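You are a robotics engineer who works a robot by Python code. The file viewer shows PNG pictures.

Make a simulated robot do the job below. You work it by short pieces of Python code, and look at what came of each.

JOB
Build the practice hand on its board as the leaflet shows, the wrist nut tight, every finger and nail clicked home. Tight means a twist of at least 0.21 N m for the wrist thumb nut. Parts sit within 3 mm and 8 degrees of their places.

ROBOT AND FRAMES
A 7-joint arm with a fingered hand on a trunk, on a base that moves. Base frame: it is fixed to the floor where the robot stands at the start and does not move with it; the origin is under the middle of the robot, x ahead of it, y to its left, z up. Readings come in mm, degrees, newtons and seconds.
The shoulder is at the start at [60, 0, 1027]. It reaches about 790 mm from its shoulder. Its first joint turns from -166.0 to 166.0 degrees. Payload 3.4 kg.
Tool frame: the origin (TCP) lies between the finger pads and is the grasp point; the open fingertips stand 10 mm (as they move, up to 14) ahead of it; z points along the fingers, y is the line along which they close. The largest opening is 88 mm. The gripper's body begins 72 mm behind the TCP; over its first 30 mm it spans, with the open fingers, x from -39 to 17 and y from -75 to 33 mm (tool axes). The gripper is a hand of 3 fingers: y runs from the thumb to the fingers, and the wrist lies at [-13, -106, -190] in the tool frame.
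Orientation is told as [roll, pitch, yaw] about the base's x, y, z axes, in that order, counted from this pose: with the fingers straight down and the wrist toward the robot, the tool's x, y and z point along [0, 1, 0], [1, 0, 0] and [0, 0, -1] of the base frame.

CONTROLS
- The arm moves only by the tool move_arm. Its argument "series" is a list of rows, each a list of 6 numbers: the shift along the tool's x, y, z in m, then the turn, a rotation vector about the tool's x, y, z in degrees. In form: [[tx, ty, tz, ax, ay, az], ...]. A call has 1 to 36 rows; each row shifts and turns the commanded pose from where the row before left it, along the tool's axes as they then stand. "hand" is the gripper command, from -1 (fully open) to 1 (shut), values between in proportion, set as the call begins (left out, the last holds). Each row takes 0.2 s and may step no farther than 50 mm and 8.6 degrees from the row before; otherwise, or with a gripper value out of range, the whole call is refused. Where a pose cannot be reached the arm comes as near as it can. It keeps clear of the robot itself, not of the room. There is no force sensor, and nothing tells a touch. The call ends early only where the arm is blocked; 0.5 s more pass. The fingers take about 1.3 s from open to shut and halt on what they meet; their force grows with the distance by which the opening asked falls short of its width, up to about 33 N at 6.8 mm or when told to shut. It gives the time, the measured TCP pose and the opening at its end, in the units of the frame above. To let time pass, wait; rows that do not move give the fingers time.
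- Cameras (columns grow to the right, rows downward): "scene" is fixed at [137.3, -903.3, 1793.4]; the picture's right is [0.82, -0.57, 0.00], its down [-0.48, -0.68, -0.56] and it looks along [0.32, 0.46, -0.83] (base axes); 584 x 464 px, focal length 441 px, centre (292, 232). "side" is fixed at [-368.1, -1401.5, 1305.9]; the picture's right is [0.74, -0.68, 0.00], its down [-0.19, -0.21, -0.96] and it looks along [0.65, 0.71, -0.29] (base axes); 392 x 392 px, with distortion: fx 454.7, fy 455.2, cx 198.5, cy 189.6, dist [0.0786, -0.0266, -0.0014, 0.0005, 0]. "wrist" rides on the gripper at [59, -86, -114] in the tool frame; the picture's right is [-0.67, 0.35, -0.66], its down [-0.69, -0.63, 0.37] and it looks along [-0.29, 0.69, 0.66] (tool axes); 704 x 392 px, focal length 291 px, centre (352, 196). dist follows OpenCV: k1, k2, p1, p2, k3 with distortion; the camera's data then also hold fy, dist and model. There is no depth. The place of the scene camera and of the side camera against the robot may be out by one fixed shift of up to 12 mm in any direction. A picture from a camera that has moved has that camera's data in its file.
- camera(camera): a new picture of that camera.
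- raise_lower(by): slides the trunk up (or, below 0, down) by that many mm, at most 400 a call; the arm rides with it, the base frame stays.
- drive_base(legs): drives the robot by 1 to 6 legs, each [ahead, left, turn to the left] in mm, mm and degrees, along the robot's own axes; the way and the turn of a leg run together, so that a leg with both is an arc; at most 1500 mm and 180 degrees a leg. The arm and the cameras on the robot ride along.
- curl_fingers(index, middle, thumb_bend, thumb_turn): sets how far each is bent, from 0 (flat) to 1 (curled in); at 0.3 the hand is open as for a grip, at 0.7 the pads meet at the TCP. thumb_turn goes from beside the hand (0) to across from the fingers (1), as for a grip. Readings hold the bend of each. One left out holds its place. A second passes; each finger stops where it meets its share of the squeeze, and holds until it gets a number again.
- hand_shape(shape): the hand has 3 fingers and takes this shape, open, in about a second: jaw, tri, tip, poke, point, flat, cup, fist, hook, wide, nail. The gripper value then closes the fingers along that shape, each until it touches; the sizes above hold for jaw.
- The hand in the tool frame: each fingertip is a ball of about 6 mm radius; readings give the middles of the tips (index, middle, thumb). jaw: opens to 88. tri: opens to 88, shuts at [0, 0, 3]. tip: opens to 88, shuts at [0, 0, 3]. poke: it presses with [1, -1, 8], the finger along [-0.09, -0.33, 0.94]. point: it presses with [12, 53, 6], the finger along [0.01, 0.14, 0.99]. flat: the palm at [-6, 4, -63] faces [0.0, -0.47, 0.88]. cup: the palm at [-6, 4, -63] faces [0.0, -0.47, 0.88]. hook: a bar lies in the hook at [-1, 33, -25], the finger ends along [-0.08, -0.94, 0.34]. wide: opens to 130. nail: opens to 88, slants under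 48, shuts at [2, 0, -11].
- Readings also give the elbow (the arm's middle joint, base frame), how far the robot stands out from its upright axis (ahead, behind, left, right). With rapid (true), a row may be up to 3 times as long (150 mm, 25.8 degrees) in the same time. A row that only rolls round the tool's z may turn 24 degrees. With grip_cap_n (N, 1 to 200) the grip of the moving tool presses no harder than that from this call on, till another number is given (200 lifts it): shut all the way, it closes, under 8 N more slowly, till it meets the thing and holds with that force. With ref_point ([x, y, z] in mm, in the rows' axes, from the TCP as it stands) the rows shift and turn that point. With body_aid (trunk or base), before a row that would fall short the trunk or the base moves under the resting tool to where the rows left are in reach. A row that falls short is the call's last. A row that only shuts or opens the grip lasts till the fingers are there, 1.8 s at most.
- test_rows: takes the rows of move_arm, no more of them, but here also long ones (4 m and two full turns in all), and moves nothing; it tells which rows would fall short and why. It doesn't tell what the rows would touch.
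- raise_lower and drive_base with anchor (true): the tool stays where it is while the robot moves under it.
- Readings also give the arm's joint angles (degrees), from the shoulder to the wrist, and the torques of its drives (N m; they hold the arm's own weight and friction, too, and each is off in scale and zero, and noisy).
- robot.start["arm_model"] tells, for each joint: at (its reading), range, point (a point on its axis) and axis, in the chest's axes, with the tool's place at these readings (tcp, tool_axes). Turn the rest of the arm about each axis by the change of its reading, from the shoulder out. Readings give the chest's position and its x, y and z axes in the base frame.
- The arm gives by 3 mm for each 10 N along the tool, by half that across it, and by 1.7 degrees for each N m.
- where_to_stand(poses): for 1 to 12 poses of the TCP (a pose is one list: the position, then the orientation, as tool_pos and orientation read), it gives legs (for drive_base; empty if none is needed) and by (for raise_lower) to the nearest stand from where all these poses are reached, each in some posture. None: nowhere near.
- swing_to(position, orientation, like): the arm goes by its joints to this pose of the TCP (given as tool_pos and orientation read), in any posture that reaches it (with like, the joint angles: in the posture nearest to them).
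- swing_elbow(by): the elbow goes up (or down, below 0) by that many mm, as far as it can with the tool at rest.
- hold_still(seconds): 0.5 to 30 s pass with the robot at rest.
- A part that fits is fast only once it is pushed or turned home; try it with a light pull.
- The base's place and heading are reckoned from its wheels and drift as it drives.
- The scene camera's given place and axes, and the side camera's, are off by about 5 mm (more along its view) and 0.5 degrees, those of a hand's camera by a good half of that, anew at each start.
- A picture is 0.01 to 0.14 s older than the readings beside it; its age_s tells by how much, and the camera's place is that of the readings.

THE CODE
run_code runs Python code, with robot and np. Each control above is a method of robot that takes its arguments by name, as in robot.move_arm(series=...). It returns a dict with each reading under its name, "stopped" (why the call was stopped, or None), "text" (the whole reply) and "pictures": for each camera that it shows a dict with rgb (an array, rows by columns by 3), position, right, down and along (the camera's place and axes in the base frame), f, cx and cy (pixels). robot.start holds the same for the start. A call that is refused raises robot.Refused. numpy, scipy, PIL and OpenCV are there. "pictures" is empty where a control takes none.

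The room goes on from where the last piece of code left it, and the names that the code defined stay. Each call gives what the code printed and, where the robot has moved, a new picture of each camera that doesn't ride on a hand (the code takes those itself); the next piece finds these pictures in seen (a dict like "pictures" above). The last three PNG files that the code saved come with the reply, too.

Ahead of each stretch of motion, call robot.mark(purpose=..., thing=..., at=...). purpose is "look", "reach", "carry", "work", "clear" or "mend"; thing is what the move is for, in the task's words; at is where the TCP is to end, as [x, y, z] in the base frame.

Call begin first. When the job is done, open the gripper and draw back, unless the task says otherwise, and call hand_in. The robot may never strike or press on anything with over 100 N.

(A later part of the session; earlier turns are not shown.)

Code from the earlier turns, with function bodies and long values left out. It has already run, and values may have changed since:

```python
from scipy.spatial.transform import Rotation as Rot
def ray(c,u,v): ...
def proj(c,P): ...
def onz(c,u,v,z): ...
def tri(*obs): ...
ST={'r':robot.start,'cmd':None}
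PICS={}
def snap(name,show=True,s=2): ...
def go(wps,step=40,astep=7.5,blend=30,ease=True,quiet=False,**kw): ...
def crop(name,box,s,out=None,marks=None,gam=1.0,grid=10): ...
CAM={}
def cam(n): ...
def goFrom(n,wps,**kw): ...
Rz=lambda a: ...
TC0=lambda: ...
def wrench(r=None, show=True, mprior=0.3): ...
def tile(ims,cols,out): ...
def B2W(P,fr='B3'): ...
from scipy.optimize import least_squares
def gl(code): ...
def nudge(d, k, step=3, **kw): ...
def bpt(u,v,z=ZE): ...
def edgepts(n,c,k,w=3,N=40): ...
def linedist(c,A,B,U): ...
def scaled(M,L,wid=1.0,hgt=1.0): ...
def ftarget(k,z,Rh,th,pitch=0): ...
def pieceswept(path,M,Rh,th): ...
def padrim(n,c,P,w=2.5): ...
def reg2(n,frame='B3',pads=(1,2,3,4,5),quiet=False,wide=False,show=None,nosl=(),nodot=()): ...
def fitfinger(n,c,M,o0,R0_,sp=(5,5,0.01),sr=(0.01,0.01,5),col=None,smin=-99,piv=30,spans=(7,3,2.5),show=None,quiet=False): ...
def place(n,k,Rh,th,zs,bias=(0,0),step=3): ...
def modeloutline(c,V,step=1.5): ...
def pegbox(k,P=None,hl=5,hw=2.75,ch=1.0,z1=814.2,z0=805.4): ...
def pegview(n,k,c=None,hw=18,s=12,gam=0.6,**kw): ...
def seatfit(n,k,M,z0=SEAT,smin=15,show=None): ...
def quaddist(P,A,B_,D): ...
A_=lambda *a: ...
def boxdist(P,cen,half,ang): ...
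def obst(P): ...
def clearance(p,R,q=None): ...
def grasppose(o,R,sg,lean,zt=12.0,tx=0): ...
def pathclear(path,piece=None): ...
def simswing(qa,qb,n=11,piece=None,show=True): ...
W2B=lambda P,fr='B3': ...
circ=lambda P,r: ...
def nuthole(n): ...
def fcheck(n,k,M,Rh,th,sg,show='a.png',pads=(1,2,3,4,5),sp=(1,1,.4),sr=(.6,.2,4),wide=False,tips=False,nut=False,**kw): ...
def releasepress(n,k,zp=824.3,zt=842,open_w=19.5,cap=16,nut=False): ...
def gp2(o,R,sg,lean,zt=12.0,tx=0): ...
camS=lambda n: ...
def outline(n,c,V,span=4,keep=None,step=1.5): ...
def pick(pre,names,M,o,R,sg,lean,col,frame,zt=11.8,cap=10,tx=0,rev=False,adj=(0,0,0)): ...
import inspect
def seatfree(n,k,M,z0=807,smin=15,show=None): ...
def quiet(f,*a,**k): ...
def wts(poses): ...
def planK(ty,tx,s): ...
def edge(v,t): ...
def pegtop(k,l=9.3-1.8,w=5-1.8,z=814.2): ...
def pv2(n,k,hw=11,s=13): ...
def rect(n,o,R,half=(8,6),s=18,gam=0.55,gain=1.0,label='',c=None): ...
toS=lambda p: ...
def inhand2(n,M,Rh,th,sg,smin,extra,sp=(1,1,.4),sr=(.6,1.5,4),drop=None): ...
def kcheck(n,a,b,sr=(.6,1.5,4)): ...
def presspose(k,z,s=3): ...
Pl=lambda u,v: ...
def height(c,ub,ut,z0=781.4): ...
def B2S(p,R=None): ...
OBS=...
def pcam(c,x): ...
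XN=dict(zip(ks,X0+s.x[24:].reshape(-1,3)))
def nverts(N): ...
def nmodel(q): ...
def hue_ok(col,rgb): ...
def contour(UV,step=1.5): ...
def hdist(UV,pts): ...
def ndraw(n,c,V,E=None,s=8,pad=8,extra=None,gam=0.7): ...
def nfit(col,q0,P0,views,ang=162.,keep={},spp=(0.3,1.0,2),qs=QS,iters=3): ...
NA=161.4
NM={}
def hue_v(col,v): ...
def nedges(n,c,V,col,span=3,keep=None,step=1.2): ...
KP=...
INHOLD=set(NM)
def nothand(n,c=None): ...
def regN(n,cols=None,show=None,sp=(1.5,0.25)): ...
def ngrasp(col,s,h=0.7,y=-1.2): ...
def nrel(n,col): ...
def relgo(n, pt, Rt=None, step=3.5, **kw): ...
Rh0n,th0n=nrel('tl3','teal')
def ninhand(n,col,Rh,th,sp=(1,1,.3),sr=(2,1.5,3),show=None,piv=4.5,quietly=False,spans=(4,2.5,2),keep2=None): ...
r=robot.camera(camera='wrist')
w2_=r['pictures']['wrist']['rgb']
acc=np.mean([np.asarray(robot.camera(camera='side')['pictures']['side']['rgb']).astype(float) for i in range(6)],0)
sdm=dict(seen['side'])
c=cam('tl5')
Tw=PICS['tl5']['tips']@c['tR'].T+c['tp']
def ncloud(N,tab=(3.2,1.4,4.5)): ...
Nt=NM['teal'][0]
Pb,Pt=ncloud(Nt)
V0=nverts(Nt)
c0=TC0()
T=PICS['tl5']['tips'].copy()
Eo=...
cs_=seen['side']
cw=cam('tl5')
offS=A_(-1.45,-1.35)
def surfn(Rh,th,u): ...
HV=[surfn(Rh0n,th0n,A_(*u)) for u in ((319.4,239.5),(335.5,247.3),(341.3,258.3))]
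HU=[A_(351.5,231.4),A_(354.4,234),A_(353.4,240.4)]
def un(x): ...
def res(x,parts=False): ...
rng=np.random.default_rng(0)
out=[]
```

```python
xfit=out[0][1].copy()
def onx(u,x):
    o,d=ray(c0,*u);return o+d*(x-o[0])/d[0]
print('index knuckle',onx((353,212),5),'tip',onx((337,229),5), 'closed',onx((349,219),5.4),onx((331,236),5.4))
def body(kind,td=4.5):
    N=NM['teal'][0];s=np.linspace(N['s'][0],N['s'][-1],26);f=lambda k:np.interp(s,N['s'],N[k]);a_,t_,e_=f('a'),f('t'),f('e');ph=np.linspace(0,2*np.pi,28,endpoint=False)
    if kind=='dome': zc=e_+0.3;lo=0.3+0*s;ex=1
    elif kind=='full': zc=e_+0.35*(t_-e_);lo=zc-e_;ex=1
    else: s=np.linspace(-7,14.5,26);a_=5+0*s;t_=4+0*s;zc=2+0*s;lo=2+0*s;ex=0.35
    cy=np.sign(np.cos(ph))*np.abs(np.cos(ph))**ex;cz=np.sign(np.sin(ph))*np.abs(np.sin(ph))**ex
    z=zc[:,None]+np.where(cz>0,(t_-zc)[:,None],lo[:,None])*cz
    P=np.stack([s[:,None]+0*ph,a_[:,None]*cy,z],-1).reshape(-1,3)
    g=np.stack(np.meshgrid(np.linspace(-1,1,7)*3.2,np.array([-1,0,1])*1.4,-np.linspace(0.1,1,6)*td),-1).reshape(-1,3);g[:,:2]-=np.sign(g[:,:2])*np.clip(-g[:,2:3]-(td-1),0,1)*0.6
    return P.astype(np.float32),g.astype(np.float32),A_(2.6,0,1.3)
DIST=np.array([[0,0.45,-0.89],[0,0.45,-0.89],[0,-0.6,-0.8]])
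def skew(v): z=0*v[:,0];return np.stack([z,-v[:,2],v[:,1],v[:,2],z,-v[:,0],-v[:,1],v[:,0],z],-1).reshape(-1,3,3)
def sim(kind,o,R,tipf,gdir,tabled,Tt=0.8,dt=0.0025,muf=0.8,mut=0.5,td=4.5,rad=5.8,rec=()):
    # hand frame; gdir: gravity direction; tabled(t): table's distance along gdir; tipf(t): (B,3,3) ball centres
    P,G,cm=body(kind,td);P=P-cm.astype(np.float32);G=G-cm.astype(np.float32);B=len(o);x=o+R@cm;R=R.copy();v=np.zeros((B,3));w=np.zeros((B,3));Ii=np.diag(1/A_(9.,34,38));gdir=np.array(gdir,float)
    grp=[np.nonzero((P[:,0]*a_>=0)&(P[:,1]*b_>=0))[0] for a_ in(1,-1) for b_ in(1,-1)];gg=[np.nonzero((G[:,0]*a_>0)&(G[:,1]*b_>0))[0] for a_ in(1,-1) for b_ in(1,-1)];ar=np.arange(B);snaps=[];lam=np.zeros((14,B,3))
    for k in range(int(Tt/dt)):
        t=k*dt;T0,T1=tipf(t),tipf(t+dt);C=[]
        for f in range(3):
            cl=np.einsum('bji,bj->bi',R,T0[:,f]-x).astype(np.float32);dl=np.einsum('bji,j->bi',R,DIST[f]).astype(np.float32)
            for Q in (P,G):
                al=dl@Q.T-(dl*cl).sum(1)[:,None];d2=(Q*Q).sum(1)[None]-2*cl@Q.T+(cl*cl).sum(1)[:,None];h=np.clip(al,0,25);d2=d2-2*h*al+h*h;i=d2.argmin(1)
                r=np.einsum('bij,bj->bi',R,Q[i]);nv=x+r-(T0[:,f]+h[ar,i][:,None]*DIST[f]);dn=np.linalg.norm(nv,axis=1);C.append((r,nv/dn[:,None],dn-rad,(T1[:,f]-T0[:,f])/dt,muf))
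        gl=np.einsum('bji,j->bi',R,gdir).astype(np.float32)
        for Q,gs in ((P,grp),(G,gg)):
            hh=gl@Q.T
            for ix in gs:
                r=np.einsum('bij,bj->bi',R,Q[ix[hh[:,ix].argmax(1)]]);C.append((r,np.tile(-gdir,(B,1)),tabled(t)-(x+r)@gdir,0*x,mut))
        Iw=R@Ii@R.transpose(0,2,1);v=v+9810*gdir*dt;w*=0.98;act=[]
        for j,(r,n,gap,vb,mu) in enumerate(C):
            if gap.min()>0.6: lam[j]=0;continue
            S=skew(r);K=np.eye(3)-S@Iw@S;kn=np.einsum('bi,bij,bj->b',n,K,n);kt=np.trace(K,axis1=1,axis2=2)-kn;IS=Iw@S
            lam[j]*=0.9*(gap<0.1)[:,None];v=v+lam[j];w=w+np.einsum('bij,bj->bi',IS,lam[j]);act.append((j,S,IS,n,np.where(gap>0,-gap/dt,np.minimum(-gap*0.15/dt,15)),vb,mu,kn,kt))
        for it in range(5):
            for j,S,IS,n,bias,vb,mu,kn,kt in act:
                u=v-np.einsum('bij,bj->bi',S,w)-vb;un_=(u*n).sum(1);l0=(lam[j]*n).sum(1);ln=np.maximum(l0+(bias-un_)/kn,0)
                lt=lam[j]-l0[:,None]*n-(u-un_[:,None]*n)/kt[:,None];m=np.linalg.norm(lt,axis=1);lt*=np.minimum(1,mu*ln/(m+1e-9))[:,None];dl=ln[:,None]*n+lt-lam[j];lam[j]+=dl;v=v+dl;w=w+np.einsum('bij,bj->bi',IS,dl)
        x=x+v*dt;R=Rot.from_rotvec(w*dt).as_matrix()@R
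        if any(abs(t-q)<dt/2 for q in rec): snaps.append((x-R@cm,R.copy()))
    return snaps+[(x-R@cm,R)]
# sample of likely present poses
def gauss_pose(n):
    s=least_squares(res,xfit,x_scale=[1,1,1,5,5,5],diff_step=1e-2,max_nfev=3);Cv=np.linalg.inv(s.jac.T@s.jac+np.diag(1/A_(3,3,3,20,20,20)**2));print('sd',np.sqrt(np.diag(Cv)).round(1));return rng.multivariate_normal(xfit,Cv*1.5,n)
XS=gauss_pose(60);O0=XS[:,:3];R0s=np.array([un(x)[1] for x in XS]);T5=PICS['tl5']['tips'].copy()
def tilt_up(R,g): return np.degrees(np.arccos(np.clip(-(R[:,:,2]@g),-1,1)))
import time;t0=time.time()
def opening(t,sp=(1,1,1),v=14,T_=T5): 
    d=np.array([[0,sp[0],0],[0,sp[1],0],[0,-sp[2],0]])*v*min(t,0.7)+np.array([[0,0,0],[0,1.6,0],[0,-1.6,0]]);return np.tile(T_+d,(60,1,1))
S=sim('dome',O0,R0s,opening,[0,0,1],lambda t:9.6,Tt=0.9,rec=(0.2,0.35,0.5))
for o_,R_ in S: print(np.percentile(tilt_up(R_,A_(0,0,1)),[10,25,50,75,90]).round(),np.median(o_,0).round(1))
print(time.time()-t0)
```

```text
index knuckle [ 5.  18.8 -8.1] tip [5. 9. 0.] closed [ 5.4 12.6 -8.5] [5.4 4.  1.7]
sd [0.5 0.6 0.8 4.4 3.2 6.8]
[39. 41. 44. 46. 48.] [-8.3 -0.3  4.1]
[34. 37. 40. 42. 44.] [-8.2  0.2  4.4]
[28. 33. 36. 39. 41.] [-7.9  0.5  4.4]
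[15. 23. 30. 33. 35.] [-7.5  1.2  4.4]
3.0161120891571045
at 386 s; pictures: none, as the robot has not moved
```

```python
DIST=np.array([[0,0.62,-0.78],[0,0.62,-0.78],[0,-0.58,-0.81]])
def capd(Pw):
    out=[]
    for f in range(3):
        h=np.clip((Pw-T5[f])@DIST[f],0,20);out.append(np.linalg.norm(Pw-T5[f]-h[:,None]*DIST[f],axis=1).min())
    return np.array(out)
def posefit(kind,td,e0):
    P,G,_=body(kind,td);Q=np.r_[P,G]
    def rs(x):
        o,R=un(x);d=capd(Q@R.T+o);us=proj(cs_,(Pb@R.T+o)@cw['tR'].T+cw['tp'])+offS;rt=us[us[:,0]>210.2]
        return np.concatenate([hdist(proj(c0,V0@R.T+o),Eo)/0.7,[min(d[0]-3.8,0)/0.6,(d[1]-4.2)/0.6,(d[2]-4.2)/0.6,(us[:,0].max()-212.7)/0.6,((rt[:,1].max() if len(rt) else 250)-258)/0.8],(x[3:]-e0)/A_(6,12,12)])
    s=least_squares(rs,np.r_[xfit[:3],e0],x_scale=[1,1,1,5,5,5],max_nfev=25,diff_step=1e-3);return s.x,s.cost
SAM={}
for kind,td in (('dome',4.5),('full',5.5),('box',4)):
    L_=[posefit(kind,td,A_(rng.uniform(-65,15),rng.uniform(-55,-30),rng.uniform(-45,0))) for i in range(50)];L_.sort(key=lambda v:v[1]);X=np.array([v[0] for v in L_[:30]]);SAM[kind]=(td,X)
    print(kind,'cost',np.round([L_[0][1],L_[15][1],L_[29][1]],1),'mean',X.mean(0).round(1),'sd',X.std(0).round(1))
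def rpy(R,g):
    # roll of the nail about its own axis against gravity, pitch, yaw in the hand
    up=-np.array(g,float);return np.c_[np.degrees(np.arctan2(R[:,:,1]@up,R[:,:,2]@up)),-np.degrees(np.arcsin(R[:,:,0]@up)),-np.degrees(np.arctan2(R[:,1,0],R[:,0,0]))]
def trial(name,tipd,g,Tt,rec,muf=0.8,kinds=('dome','full','box'),h=0.3):
    g=np.array(g,float);g/=np.linalg.norm(g);tb=max((T5@g).max(),((T5+tipd(Tt))@g).max())+5.8+h
    for kind in kinds:
        td,X=SAM[kind];O=X[:,:3];Rs=np.array([un(x)[1] for x in X]);T_=T5+np.array([[0,0,0],[0,1.3,0],[0,-1.3,0]])
        S=sim(kind,O,Rs,lambda t:np.tile(T_+tipd(t),(len(X),1,1)),g,lambda t:tb,Tt=Tt,rec=rec,td=td,muf=muf)
        print(name,kind,' | '.join('roll %s p %.0f y %.0f o %s'%(np.percentile(rpy(R_,g)[:,0],[10,50,90]).round().astype(int).tolist(),*np.median(rpy(R_,g)[:,1:],0),np.median(o_,0).round().astype(int).tolist()) for o_,R_ in S),'back %.2f'%(np.abs(rpy(S[-1][1],g)[:,0])>100).mean())
both=lambda t:np.array([[0,1,0],[0,1,0],[0,-1,0]])*12*t
trial('both slow',both,[0,0,1],1.3,(0.15,0.35,0.55))
trial('both fast',lambda t:both(min(3*t,1.3)),[0,0,1],0.7,(0.12,0.2))
trial('fingers only',lambda t:np.array([[0,1,0],[0,1,0],[0,0,0]])*14*t,[0,0,1],1.1,(0.3,0.6))
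trial('thumb only',lambda t:np.array([[0,0,0],[0,0,0],[0,-1,0]])*14*t,[0,0,1],1.1,(0.3,0.6))
```

```text
dome cost [0.9 2.  3.6] mean [ -7.5  -0.7  -1.5 -40.4 -44.3 -26.4] sd [ 0.3  0.4  0.5 10.8  1.5  6.9]
full cost [0.5 1.9 4.2] mean [ -7.6  -1.3  -1.6 -40.5 -42.2 -30.4] sd [ 0.5  0.5  0.8 12.6  3.   8.8]
box cost [1.2 2.8 5.9] mean [ -7.8  -0.7  -0.8 -39.7 -42.9 -31.7] sd [ 0.5  0.5  0.7 13.7  3.8  9.4]
both slow dome roll [-47, -28, -24] p -42 y -33 o [-8, 0, 3] | roll [-16, -12, -11] p -40 y -37 o [-8, 1, 4] | roll [-20, -1, 0] p -36 y -41 o [-8, 2, 4] | roll [-44, 0, 0] p -16 y -58 o [-7, 3, 5] back 0.03
both slow full roll [-31, -24, 120] p -42 y -33 o [-8, -1, 4] | roll [-53, -46, 166] p -26 y -23 o [-6, -2, 4] | roll [-173, -56, -11] p 1 y -13 o [-4, -2, 6] | roll [-176, -56, -45] p 1 y -13 o [-3, -2, 6] back 0.20
both slow box roll [-60, -15, -11] p -42 y -41 o [-8, 0, 4] | roll [-19, -2, 1] p -37 y -43 o [-8, 1, 5] | roll [-7, 0, 0] p -32 y -49 o [-8, 1, 5] | roll [20, 45, 62] p -4 y -54 o [-10, 5, 6] back 0.00
both fast dome roll [-10, -5, -3] p -39 y -34 o [-8, 1, 4] | roll [-2, 10, 15] p -35 y -37 o [-8, 2, 4] | roll [0, 37, 45] p -20 y -49 o [-8, 5, 5] back 0.03
both fast full roll [-42, 4, 12] p -46 y -41 o [-8, 0, 4] | roll [-52, 3, 28] p -40 y -40 o [-8, 0, 4] | roll [-56, -1, 56] p 1 y -38 o [-8, 0, 6] back 0.03
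both fast box roll [-15, 1, 5] p -39 y -39 o [-8, 1, 5] | roll [0, 4, 11] p -34 y -47 o [-7, 1, 5] | roll [1, 45, 88] p -4 y -51 o [-9, 5, 5] back 0.00
fingers only dome roll [-27, -13, -4] p -40 y -40 o [-8, 1, 4] | roll [-26, -6, 1] p -33 y -51 o [-7, 2, 4] | roll [-45, -12, 1] p -12 y -69 o [-6, 4, 5] back 0.13
fingers only full roll [-173, -24, 169] p -42 y -36 o [-8, 0, 4] | roll [-176, -25, 176] p -40 y -36 o [-8, 0, 4] | roll [-176, -26, 176] p -27 y -34 o [-8, 0, 4] back 0.33
fingers only box roll [-6, -4, 9] p -38 y -48 o [-8, 1, 5] | roll [0, 0, 7] p -29 y -57 o [-8, 2, 5] | roll [0, 43, 46] p -7 y -54 o [-10, 5, 6] back 0.00
thumb only dome roll [-159, -33, -11] p -43 y -32 o [-8, -1, 3] | roll [-49, -33, 135] p -43 y -32 o [-8, -1, 3] | roll [-33, -32, 174] p -42 y -31 o [-8, -1, 3] back 0.27
thumb only full roll [-176, -22, 162] p -43 y -34 o [-8, -1, 4] | roll [-26, -18, 176] p -43 y -35 o [-8, -1, 4] | roll [-25, -17, 176] p -42 y -34 o [-9, -1, 4] back 0.33
thumb only box roll [-25, -20, 10] p -45 y -41 o [-8, -1, 4] | roll [-24, -19, 3] p -45 y -41 o [-8, -1, 4] | roll [-23, -18, 5] p -45 y -42 o [-8, -2, 4] back 0.00
at 386 s; pictures: none, as the robot has not moved
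```

```python
INHOLD.discard('teal');print(INHOLD)
c=cam('tl5');PD=A_(450,-735,791.5)
robot.mark(purpose='mend',thing='teal nail',at=[float(x) for x in B2W(PD,3)])
Rr=c['tR'].copy();goFrom('tl5',[(c['tp']+[8,-3,9],Rr),(PD+[-6,6,30],Rr),(PD+[0,0,10],Rr)],step=20,blend=16,quiet=True)
go([(PD+[0,0,2],Rr)],step=4,blend=2)
snap('tl6');regN('tl6',sp=(1.5,.3));print(PICS['tl6']['tips'].tolist());wrench()
```

```text
{'pink', 'white', 'red', 'purple'}
t 388.6 pos [454.6, -735.0, 793.0] ori [0.3, -0.3, 71.7] w 4.1 stop None | cmd [ 450.  -735.   793.5] [-0.2 -0.1 71.1]
   q [65.5, 49.3, 12.5, 84.5, 20.4, 72.0, -137.4] tq [-0.36, -10.99, 1.02, -4.43, 0.22, 0.34, -0.04] chest [114.7, -452.9, 1023.4]
tl6 regN [-2.53 -2.49  1.56 -0.62 -0.36  0.05] tp [ 451.68 -736.87  796.08] {'pink': (146, 0.38), 'white': (134, 0.65), 'red': (69, 0.83), 'purple': (43, 0.56)}
[[5.4, 2.6, 3.5], [-8.6, 5.5, 3.7], [1.2, -7.3, 1.2]]
   F [ 0.1 -0.  -0.5] Mz 0.03 +- 0.06 resid [ 0.03  0.51  0.07 -0.1  -0.01 -0.02 -0.03]
at 389 s; pictures: scene, side, tl6.png
```

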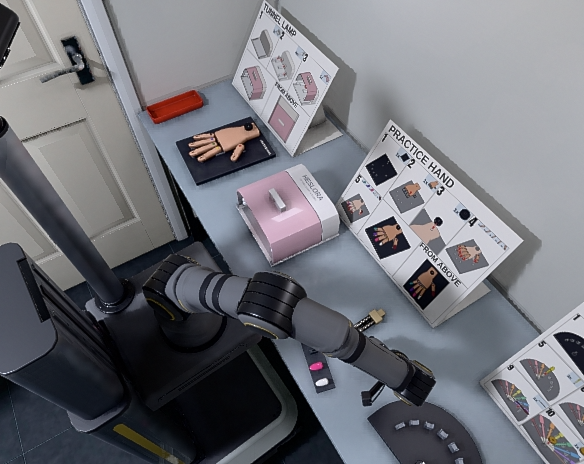

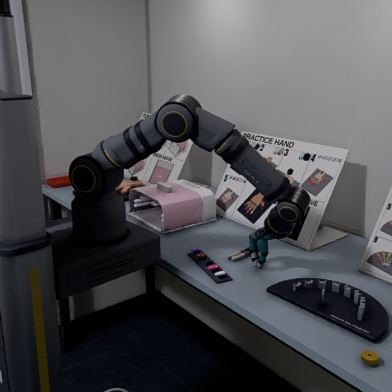

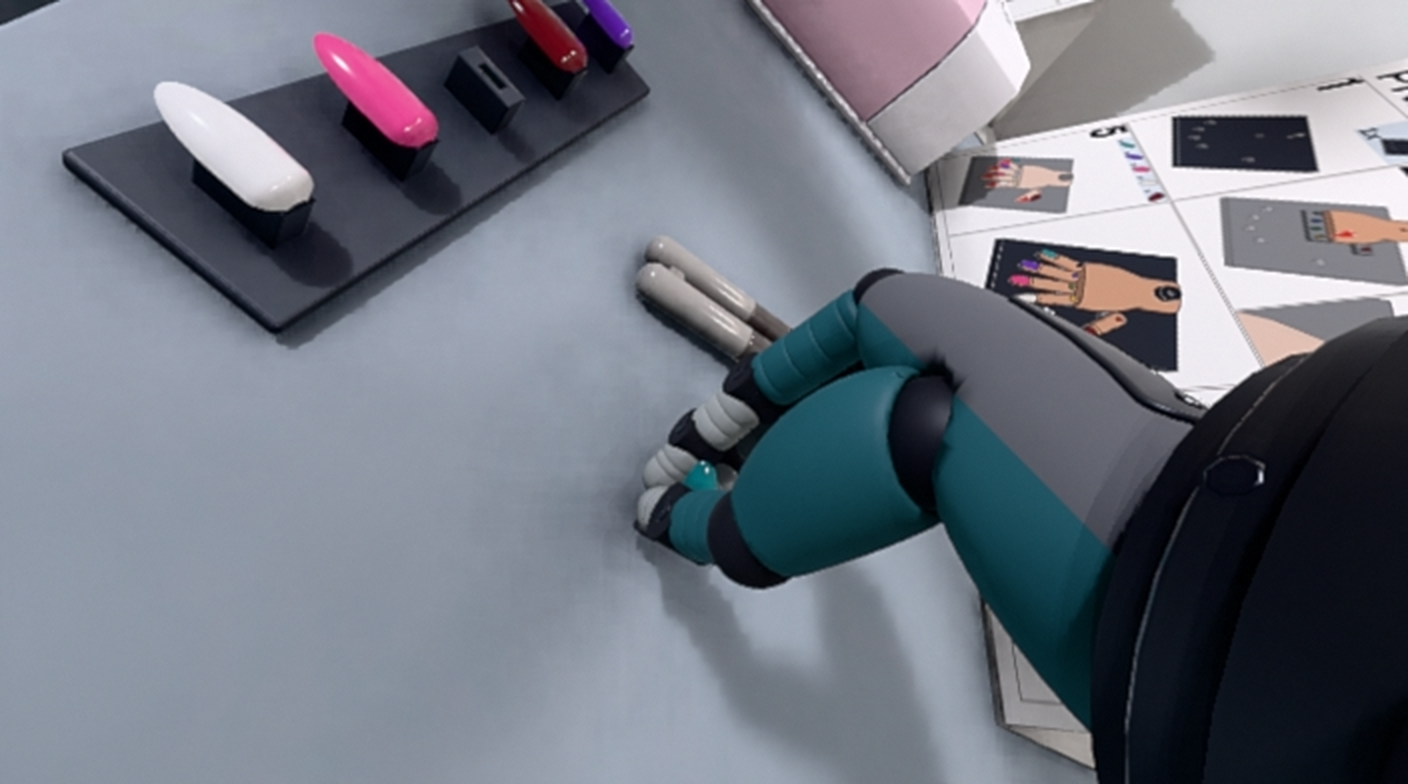

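```python
crop('tl6',(65,30,175,135),13,'a.png',gam=0.6)
crop('tl6',(150,0,335,100),8,'b.png',gam=0.55)
c=camS('tl6');print(c['tp'],c['position'])
crop('tl6',(305,108,385,168),10,'c.png',marks=[proj(c,np.array([XN['ball1'],XN['ball2'],XN['bridge']]))])
for k,u,z in (('A',(325,45),784.9),('C',(137.5,164.5),785.2),('D',(32,77),785.2)): print(k,onz(c,*u,z),XN.get(k))
```

```text
[ 454.2 -734.4  794.5] [ 373.4 -799.4  910.3]
A [ 418.2 -562.7  784.9] [ 415.3 -565.6  784.9]
C [ 360.5 -733.2  785.2] [ 358.3 -734.   785.2]
D [ 320.2 -719.   785.2] None
at 389 s; pictures: a.png, b.png, c.png
```

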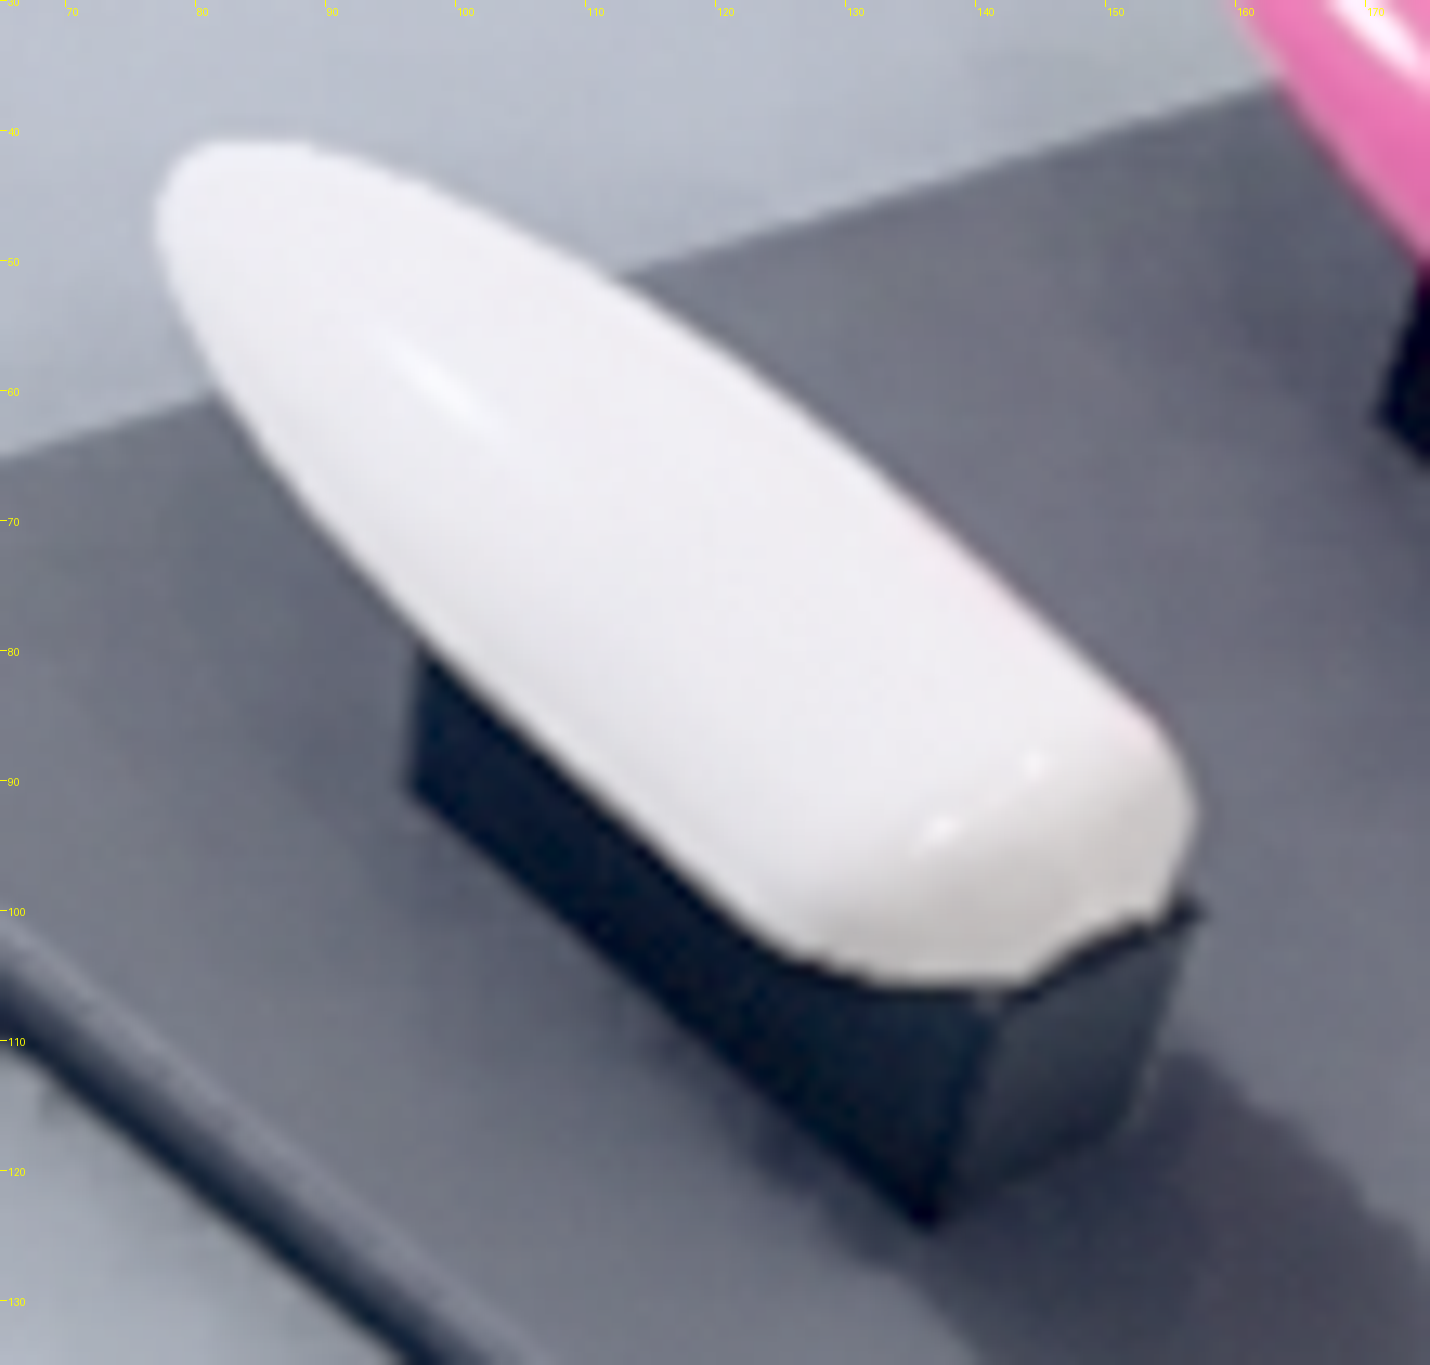

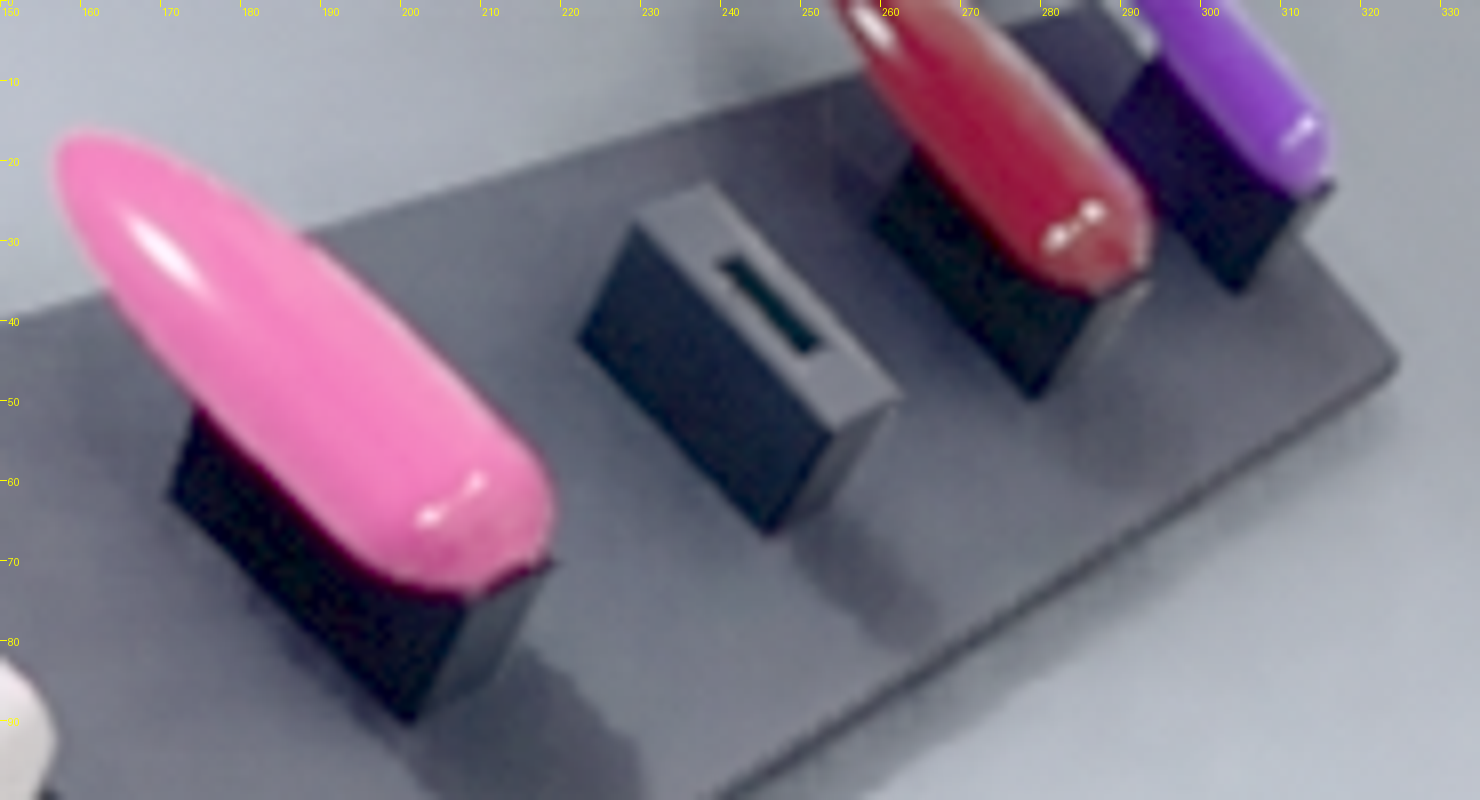

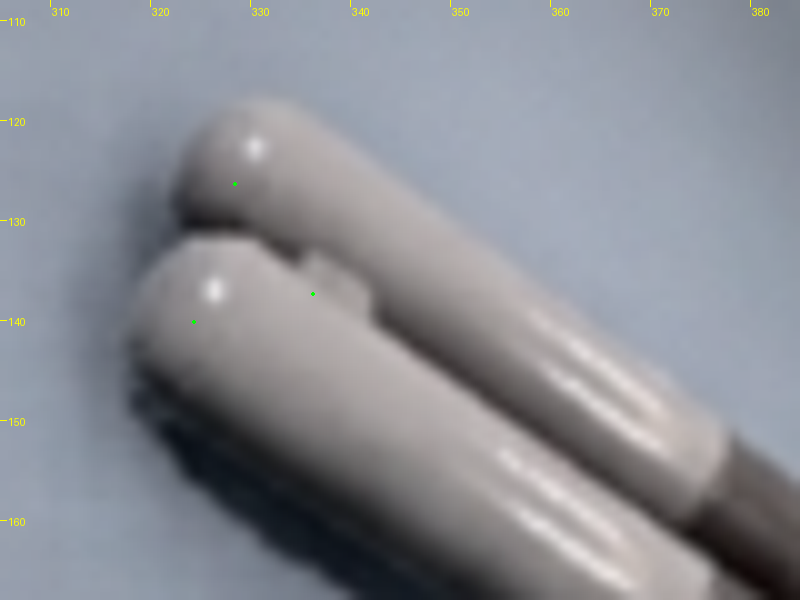

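```python
OBS['A']['tl6']=(325,45);OBS['C']['tl6']=(137.5,164.5);OBS['D']={'tl6':(32,77),'w2':(364.5,369.3)}
OBS['ball1']['tl6']=(326.9,140.4);OBS['ball2']['tl6']=(330.7,126.2);OBS['bridge']['tl6']=(338.5,137)
OBS['tealF']['tl6']=(222,42.6);OBS['tealR']['tl6']=(246,67.2);OBS['redR']['tl6']=(279,50.3);OBS['purR']['tl6']=(305,37.2);OBS['tealT1']['tl6']=(263,49);OBS['tealT2']['tl6']=(254.2,53.7)
OBS['pinkR']={'tl6':(201,90.6),'b1':(83,74)};OBS['pinkF']={'tl6':(170.8,62),'b1':(51.5,48.5)};OBS['pinkT']={'tl6':(219.3,70.2),'b1':(96.3,54.5)}
OBS['whiteR']={'tl6':(136.6,125),'b1':(4,100.5)};OBS['whiteT']={'tl6':(157.7,99.8),'b1':(19.5,78.5)}
vs=['tl1','b1','k4','w2','tl6'];C0={n:camS(n) for n in vs};sp={'tl1':(.8,.2),'b1':(.8,.2),'k4':(.8,.2),'w2':(2,.3),'tl6':(.8,.2)};nv=6*len(vs)
ks=list(OBS);X0=np.array([tri(*[(C0[n],*u) for n,u in OBS[k].items()])[0] for k in ks])
def resb(x):
    cs={n:pcam(C0[n],x[6*i:6*i+6]) for i,n in enumerate(vs)};X=X0+x[nv:].reshape(-1,3);r=[];D=dict(zip(ks,X))
    for k,P in zip(ks,X):
        for n,u in OBS[k].items(): r.append((proj(cs[n],P)-u)/0.5)
    for i,n in enumerate(vs): r+=[x[6*i:6*i+3]/sp[n][0],x[6*i+3:6*i+6]/sp[n][1]]
    zf=np.array([D[k][2] for k in ('tealF','tealR','redR','purR','pinkR','pinkF','whiteR')]);r.append((zf-zf.mean())/0.3)
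    return np.concatenate(r)
s=least_squares(resb,np.zeros(nv+3*len(ks)),loss='soft_l1');print(s.x[:nv].reshape(-1,6).round(2),np.sqrt(np.mean(s.fun**2)))
XN2=dict(zip(ks,X0+s.x[nv:].reshape(-1,3)));CN2={n:pcam(C0[n],s.x[6*i:6*i+6]) for i,n in enumerate(vs)}
for k in ks: print(k,XN2[k],XN.get(k,''))
c=CN2['tl6'];print('tp',c['tp'])
zt=np.mean([XN2[k][2] for k in ('tealT1','tealT2')]);print(height(c,(246,67.2),(254.2,53.7),XN2['tealR'][2]),height(c,(222,42.6),(229,27.5),XN2['tealR'][2]))
Q=np.array([onz(c,*u,zt) for u in ((229,27.5),(239,22.7),(263,49),(254.2,53.7))]);cen=Q.mean(0);print(cen,((Q-cen)@Rz(NA))[:,:2].tolist())
print(((np.array([onz(c,*u,zt) for u in ((239,33),(242.5,31.7),(253.2,43),(250,44.6))])-cen)@Rz(NA))[:,:2].round(1).tolist())
```

```text
[[-0.   0.4 -0.6  0.1  0.1  0. ]
 [ 0.9 -0.2 -0.1  0.1  0.   0. ]
 [ 0.   0.8  0.8  0.1 -0.  -0.1]
 [ 1.1 -0.8 -0.7  0.  -0.  -0.1]
 [-2.  -0.9  0.2 -0.2 -0.1  0.1]] 0.6369222013113817
A [ 415.6 -565.3  785.3] [ 415.3 -565.6  784.9]
B [ 375.  -551.1  784.9] [ 374.6 -551.4  784.9]
C [ 358.4 -733.7  784.4] [ 358.3 -734.   785.2]
bridge [ 443.5 -655.7  789.7] [ 443.4 -656.2  789.7]
ball1 [ 436.3 -662.5  787.5] [ 436.2 -663.   787.6]
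ball2 [ 436.8 -648.8  787.9] [ 436.7 -649.3  787.8]
tealF [ 357.5 -643.2  786.2] [ 357.2 -643.3  785.7]
tealR [ 374.2 -648.5  786.1] [ 374.  -648.6  785.6]
redR [ 386.1 -613.6  786.1] [ 385.8 -613.6  785.6]
purR [ 398.1 -578.6  786.1] [ 397.6 -578.4  785.4]
tealT1 [ 376.2 -641.8  798.2] [ 375.9 -641.9  797.5]
tealT2 [ 373.8 -648.9  797.5] [ 373.5 -649.   797. ]
D [ 318.1 -720.1  784.9] 
pinkR [ 362.3 -683.6  786.1] 
pinkF [ 345.6 -678.4  786.2] 
pinkT [ 364.6 -677.4  798.9] 
whiteR [ 350.4 -718.9  786.3] 
whiteT [ 352.9 -712.   798.8] 
tp [ 452.2 -735.3  794.7]
(np.float64(797.4199325699315), np.float64(0.17788420519269116)) (np.float64(797.3199325699316), np.float64(0.4837047280577729))
[ 367.  -642.1  797.9] [[8.463094872728993, 4.892512146359381], [9.143736627139175, -4.709334356405135], [-8.707031038630022, -4.604931797113196], [-8.899800461238057, 4.42175400715922]]
[[4.1, 1.7], [4.0, -1.4], [-3.6, -1.6], [-3.7, 1.6]]
at 389 s; pictures: none, as the robot has not moved
```

```python
for n in vs: CAM[n]=CN2[n]
ZB=798.0;NM_old=dict(NM)
NP=28
def nverts(N):
    ph=(np.arange(NP))*2*np.pi/NP;e=np.where(np.sin(ph)>=0,2/N['n'],1.0);cy=np.sign(np.cos(ph))*np.abs(np.cos(ph))**e;cz=np.sign(np.sin(ph))*np.abs(np.sin(ph))**e
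    s,a,t,zc,lo=[np.asarray(N[k],float)[:,None] for k in ('s','a','t','e','lo')]
    y=a*cy;z=zc+np.where(cz>0,t-zc,lo)*cz;return np.stack([s+0*y,y,z],-1)
def nmodel(q):
    s0,s1,a,t,e,f,pw,rb,tt,te,n,lo,eb=q;sm=s0+f*(s1-s0)
    ub=np.array([0.97,0.7,0.35,0]);ut=np.array([0,0.25,0.5,0.7,0.85,0.95,0.995])
    s=np.r_[s0+rb*(1-ub),sm+(s1-sm)*ut];kb=(1-ub**2.5)**.4;kt=(1-ut**pw)**0.5
    A=np.r_[a*(0.35+0.65*kb),a*kt];E=np.r_[e+(eb-e)*(1-kb)/(1-kb[0]),e+(te-e)*ut**2];H=np.r_[(t-e)*(0.2+0.8*kb),(t-e)*kt**tt];LO=max(lo,0.05)*np.r_[0.2+0.8*kb,kt]
    return dict(s=s,a=A,t=E+H,e=E,lo=LO,n=n,q=np.array(q))
def nfit(col,q0,P0,views,ang=161.4,keep={},spp=(0.3,0.5,1),qs=None,iters=3):
    q0=np.array(q0,float);K=len(q0);x=np.zeros(K+3+2*len(views))
    def un(x): return nmodel(q0+x[:K]*qs),np.r_[(np.r_[P0[:2],0]+Rz(ang)@[x[K],x[K+1],0])[:2],ZB],Rz(ang+x[K+2]),x[K+3:].reshape(-1,2)
    def vc(n,o): c=dict(cam(n));c['cx']+=o[0];c['cy']+=o[1];return c
    for it in range(iters):
        N,o,R,off=un(x);V=nverts(N)@R.T+o;E={n:nedges(n,vc(n,off[i]),V,col,span=4 if it==0 else 2.5,keep=keep.get(n)) for i,n in enumerate(views)}
        def res(x):
            N,o,R,off=un(x);V=nverts(N)@R.T+o
            return np.concatenate([hdist(proj(vc(n,off[i]),V),E[n])/0.7 for i,n in enumerate(views) if len(E[n])]+[x[:K],x[K:K+3]/np.array(spp),off.ravel()/0.3])
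        s=least_squares(res,x,loss='soft_l1',f_scale=2,max_nfev=15);x=s.x
    N,o,R,off=un(x);V=nverts(N)@R.T+o;sd=np.sqrt(np.diag(np.linalg.inv(s.jac.T@s.jac)))[:K]*qs
    with np.printoptions(precision=2,linewidth=200): print(col,'q',N['q'],'sd(t,e,lo)',sd[[3,4,11]],'o',o,'ang %.1f'%(ang+x[K+2]),'dx',x[K:K+2],'off',np.abs(off).max().round(2),[(len(E[n]),round(float(np.sqrt(np.mean(hdist(proj(vc(n,off[i]),V),E[n])**2))),2)) for i,n in enumerate(views) if len(E[n])])
    return N,o,R,[ndraw(n,vc(n,off[i]),V,E[n],5) for i,n in enumerate(views)]
st=(XN2['purR']-XN2['whiteR'])/4;st[2]=0;NA=np.degrees(np.arctan2(st[1],st[0]))+90;print(NA,np.linalg.norm(st))
HB={k:np.r_[cen[:2],ZB]+i*st for k,i in (('white',-2),('pink',-1),('teal',0),('red',1),('purple',2))}
QS=A_(1,4,1.5,1.5,1.5,0.1,0.4,1.2,0.4,1.5,0.3,1.2,1.5);ims=[]
KP['white']['tl6']=lambda p:not(p[0]<112 and p[1]<62)
for col,s1,a_,vw in (('pink',22,7.5,['tl1','b1','w2','tl6']),('white',20.6,7,['tl1','b1','w2','tl6']),('teal',16.3,5.4,['tl1','b1']),('red',22.8,8.7,['tl1','b1','w2','tl6']),('purple',19.7,6.3,['tl1','b1','w2','tl6'])):
    N,o,R,im=nfit(col,(-7.5,s1,a_,4.5,1,0.37,2.35,4,0.8,0.5,2.0,1,1),HB[col],vw,NA,keep=KP.get(col,{}),qs=QS);NM[col]=(N,o,R)
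    if col in('pink','white'): ims+=im
tile(ims,4,'a.png')
```

```text
161.2321342009372 37.04352899492111
pink q [-7.73 22.18  7.6   5.6   0.19  0.39  1.99  6.42  1.33 -0.06  1.44  2.25  0.21] sd(t,e,lo) [0.72 0.24 0.66] o [ 355.05 -677.33  798.  ] ang 160.9 dx [-0.02  0.19] off 0.56 [(143, 0.23), (149, 0.24), (47, 0.16), (147, 0.18)]
white q [-7.64 20.22  6.94  4.52  0.08  0.38  2.12  5.59  0.87  0.15  1.67  2.13 -0.13] sd(t,e,lo) [1.   0.26 0.57] o [ 343.18 -712.24  798.  ] ang 161.1 dx [-0.01  0.02] off 0.79 [(116, 0.18), (37, 0.39), (31, 0.12), (125, 0.22)]
teal q [-7.89 16.17  5.43  4.41 -0.75  0.36  2.21  5.07  1.53 -0.68  2.    0.51 -0.45] sd(t,e,lo) [0.6  0.39 0.97] o [ 366.99 -642.24  798.  ] ang 160.5 dx [-0.03  0.17] off 0.1 [(89, 0.16), (85, 0.25)]
red q [-7.65 22.93  8.79  4.3  -0.07  0.35  2.37  6.27  0.85  0.67  1.93  1.86 -0.15] sd(t,e,lo) [0.56 0.3  0.81] o [ 378.84 -607.29  798.  ] ang 161.8 dx [-0.01  0.31] off 0.59 [(97, 0.42), (57, 0.32), (49, 0.48), (69, 0.71)]
purple q [-7.53 19.98  6.48  3.96  0.03  0.35  2.23  6.38  1.08  0.21  1.48  1.07 -0.6 ] sd(t,e,lo) [0.57 0.28 0.93] o [ 390.63 -572.57  798.  ] ang 161.7 dx [-0.    0.68] off 0.33 [(72, 0.61), (29, 0.46), (78, 0.25), (43, 0.45)]
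at 389 s; pictures: a.png
```

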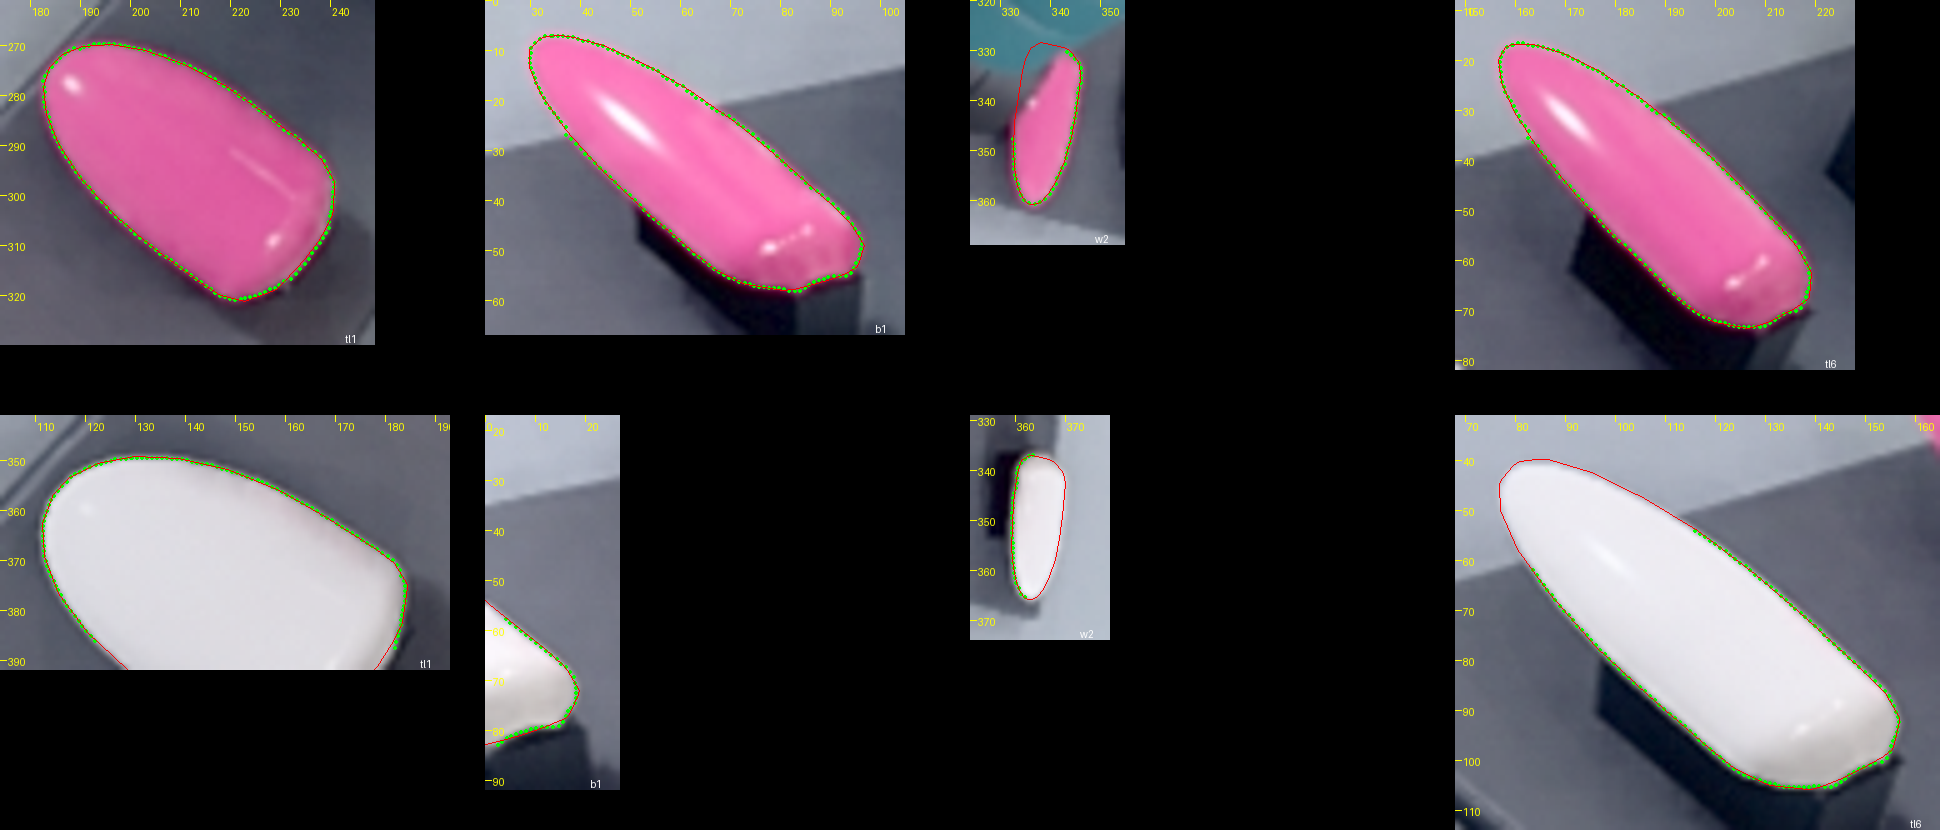

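```python
src=inspect.getsource(body).replace("NM['teal'][0]","NM_old['teal'][0]");exec(src)
def prof(w,v=34):
    y1=6+w/2;y0=A_(2.6,6.4+1.3,6+1.3)
    def f(t):
        y=np.minimum(2.6+v*t,y1);d=np.maximum(y-y0,0);return np.array([[0,d[0],0],[0,d[1],0],[0,-d[2],0]])
    return f
for w in (9,12,16,24):
    trial('w%d'%w,prof(w),[0,0,1],0.9,(),h=0.2)
for g in ((0.25,0,1),(0,0.25,1),(0,-0.25,1),(-0.25,0,1)):
    trial('g%s'%(g,),prof(14),g,0.9,(),h=0.2)
```

```text
w9 dome roll [-174, -28, 174] p 5 y 30 o [-10, -6, 4] back 0.57
w9 full roll [-68, 7, 176] p 5 y 27 o [-9, -14, 4] back 0.57
w9 box roll [-27, -21, 17] p -31 y -50 o [-8, 0, 5] back 0.10
w12 dome roll [-174, -27, 174] p 5 y 31 o [-10, -6, 4] back 0.57
w12 full roll [-176, -18, 176] p 5 y 47 o [-9, -14, 4] back 0.57
w12 box roll [-32, -23, 39] p -29 y -52 o [-8, 0, 5] back 0.10
w16 dome roll [-174, -32, 174] p 5 y -65 o [-10, -6, 4] back 0.60
w16 full roll [-68, 35, 176] p 5 y 47 o [-10, -14, 4] back 0.57
w16 box roll [-40, -28, 40] p -24 y -51 o [-7, 0, 5] back 0.10
w24 dome roll [-174, -45, 174] p 5 y -73 o [-10, -6, 4] back 0.60
w24 full roll [-176, -24, 176] p 5 y 48 o [-10, -14, 4] back 0.57
w24 box roll [-48, -48, 38] p 0 y -53 o [-6, 0, 6] back 0.10
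g(0.25, 0, 1) dome roll [-45, -45, -45] p 1 y -10 o [-3, 0, 8] back 0.10
g(0.25, 0, 1) full roll [-57, -56, 176] p 1 y -21 o [-4, -1, 8] back 0.23
g(0.25, 0, 1) box roll [-48, -34, 13] p -16 y -36 o [-5, 0, 8] back 0.07
g(0, 0.25, 1) dome roll [-59, -39, 174] p -15 y -27 o [-4, 2, 8] back 0.27
g(0, 0.25, 1) full roll [-56, -56, 176] p 0 y -20 o [-3, 1, 9] back 0.17
g(0, 0.25, 1) box roll [-31, -30, 48] p -22 y -32 o [-7, 2, 8] back 0.03
g(0, -0.25, 1) dome roll [-58, 0, 174] p 5 y 105 o [-9, -5, 3] back 0.57
g(0, -0.25, 1) full roll [-176, 176, 176] p 5 y 130 o [-15, -13, 1] back 0.87
g(0, -0.25, 1) box roll [-26, -21, 63] p -30 y -50 o [-7, 0, 4] back 0.10
g(-0.25, 0, 1) dome roll [-174, -21, 174] p 5 y -56 o [-8, -6, 4] back 0.53
g(-0.25, 0, 1) full roll [-56, 0, 176] p 0 y -42 o [-8, -1, 3] back 0.33
g(-0.25, 0, 1) box roll [-6, -5, 48] p -31 y -54 o [-9, 1, 4] back 0.00
at 389 s; pictures: none, as the robot has not moved
```

```python
def allstart():
    return [(kind,td,X[:,:3],np.array([un(x)[1] for x in X])) for kind,(td,X) in SAM.items()]
def prof2(w,n,v=34,seed=0):
    r_=np.random.default_rng(seed);dl=r_.uniform(0,0.12,(n,1))*A_(0,1,1)*r_.uniform(0.5,1,(n,3));y1=6+w/2;y0=A_(2.6,6.0,6.6);off=r_.uniform(1.3,2.2,(n,1))*A_(0,1,1);sg=A_(1,1,-1);Tb=np.tile(A_(5.4,0,3.5,-9.7,0,3.1,1.3,0,0.8).reshape(3,3),(n,1,1))+r_.normal(0,0.4,(n,3,3))*[1,0,1]
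    def f(t):
        y=np.minimum(y0+off+v*np.maximum(t-dl,0),np.maximum(y1,y0+off));T_=Tb.copy();T_[:,:,1]=y*sg;return T_
    return f
def trial2(w,g,table=True,Tt=0.9,muf=0.8,v=34,h=0.2):
    g=np.array(g,float);g/=np.linalg.norm(g);s='w%d g%s '%(w,g.round(2))
    for kind,td,O,Rs in allstart():
        f=prof2(w,len(O),v);tb=np.maximum((f(0)@g).max(1),(f(9)@g).max(1))+5.8+h if table else 40+0*O[:,0]
        o_,R_=sim(kind,O,Rs,f,g,lambda t:tb,Tt=Tt,td=td,muf=muf)[-1];e=rpy(R_,g if table else A_(0,0,1));fell=(o_@g>15)
        k=~fell
        s+='| %s fell %.1f back %.2f up %.2f '%(kind,fell.mean(),(np.abs(e[:,0])>100).mean(),((np.abs(e[:,0])<20)&k).mean())+('r%s p%.0f y%.0f o%s '%(np.percentile(e[k,0],[20,50,80]).round().astype(int).tolist(),*np.median(e[k,1:],0),np.median(o_[k],0).round().astype(int).tolist()) if k.any() else '')
    print(s)
for g in ((0.3,0.1,1),(0.5,0,1),(0.5,0.25,1),(0.8,0.1,1),(0.8,0.5,1),(0.3,0.5,1)):
    trial2(20,g)
for g in ((0.5,0,1),(0.8,0.2,1),(1.2,0.2,1)):
    for w in (5,8): trial2(w,g,table=False,Tt=0.6)
```

```text
w20 g[0.3 0.1 0.9] | dome fell 0.0 back 0.23 up 0.10 r[-45, -38, 31] p1 y-28 o[0, 2, 8] | full fell 0.0 back 0.30 up 0.00 r[-56, -56, -5] p1 y-6 o[0, 0, 9] | box fell 0.0 back 0.03 up 0.40 r[-38, -27, 0] p-23 y-57 o[-2, 2, 9] 
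w20 g[0.5 0.  0.9] | dome fell 0.0 back 0.47 up 0.07 r[-174, -45, 29] p1 y-5 o[1, -1, 7] | full fell 0.0 back 0.10 up 0.07 r[-56, -56, -56] p1 y-10 o[0, 0, 8] | box fell 0.0 back 0.07 up 0.27 r[-48, -43, 0] p-0 y-43 o[1, 1, 8] 
w20 g[0.4 0.2 0.9] | dome fell 0.0 back 0.80 up 0.07 r[-9, 174, 174] p5 y42 o[-2, -6, 12] | full fell 0.0 back 0.67 up 0.07 r[-151, -28, 176] p5 y-5 o[3, -2, 11] | box fell 0.0 back 0.20 up 0.57 r[-6, 0, 74] p-0 y-43 o[-1, 4, 10] 
w20 g[0.6 0.1 0.8] | dome fell 0.0 back 0.90 up 0.00 r[-148, 174, 174] p5 y31 o[2, -8, 9] | full fell 0.0 back 0.83 up 0.00 r[-168, 176, 176] p5 y10 o[3, -8, 9] | box fell 0.0 back 0.13 up 0.27 r[-48, -41, 0] p0 y-8 o[2, 2, 10] 
w20 g[0.6 0.4 0.7] | dome fell 0.0 back 1.00 up 0.00 r[-174, 174, 174] p5 y60 o[-1, -6, 21] | full fell 0.0 back 0.83 up 0.00 r[34, 176, 176] p5 y88 o[6, -5, 15] | box fell 0.0 back 0.40 up 0.47 r[0, 1, 180] p-55 y-141 o[-1, 7, 14] 
w20 g[0.3 0.4 0.9] | dome fell 0.0 back 0.83 up 0.13 r[-174, 174, 174] p5 y-31 o[-2, -4, 18] | full fell 0.0 back 0.70 up 0.17 r[-15, 161, 176] p0 y16 o[-2, -1, 14] | box fell 0.0 back 0.17 up 0.67 r[-4, 0, 48] p-39 y-144 o[-5, 8, 12] 
w5 g[0.5 0.  0.9] | dome fell 0.8 back 0.83 up 0.00 r[-61, -54, -49] p-14 y-31 o[-7, -1, 0] | full fell 0.3 back 0.30 up 0.47 r[-58, -7, -2] p-17 y-27 o[-6, 0, 0] | box fell 0.4 back 0.03 up 0.60 r[-15, -13, -10] p-29 y-33 o[-6, 0, 2] 
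w8 g[0.5 0.  0.9] | dome fell 1.0 back 1.00 up 0.00 | full fell 1.0 back 0.77 up 0.00 r[-70, -70, -70] p41 y-20 o[0, 1, 0] | box fell 1.0 back 0.47 up 0.00 
w5 g[0.6 0.1 0.8] | dome fell 0.8 back 0.77 up 0.00 r[-71, -60, -57] p-17 y-33 o[-6, -1, 0] | full fell 0.4 back 0.23 up 0.13 r[-64, -28, -20] p-16 y-28 o[-6, 1, -2] | box fell 0.5 back 0.07 up 0.37 r[-26, -17, -14] p-28 y-30 o[-6, 0, 2] 
w8 g[0.6 0.1 0.8] | dome fell 1.0 back 0.93 up 0.00 r[-120, -120, -120] p20 y-27 o[-1, 1, 3] | full fell 1.0 back 0.57 up 0.00 r[-96, -96, -96] p31 y-28 o[1, 1, -1] | box fell 1.0 back 0.40 up 0.00 
w5 g[0.8 0.1 0.6] | dome fell 0.6 back 0.53 up 0.00 r[-60, -47, -43] p-18 y-27 o[-3, 2, 0] | full fell 0.2 back 0.17 up 0.20 r[-60, -31, -14] p-13 y-20 o[-3, 2, -2] | box fell 0.2 back 0.00 up 0.53 r[-40, -18, -12] p-28 y-29 o[-5, 0, 1] 
w8 g[0.8 0.1 0.6] | dome fell 0.8 back 0.97 up 0.00 r[-119, -113, -105] p38 y-30 o[1, 1, 0] | full fell 0.8 back 0.70 up 0.00 r[-96, -81, -77] p31 y-28 o[2, 1, -2] | box fell 0.9 back 0.43 up 0.00 r[-121, -112, -112] p24 y-29 o[1, 1, 1]
at 389 s; pictures: none, as the robot has not moved
```

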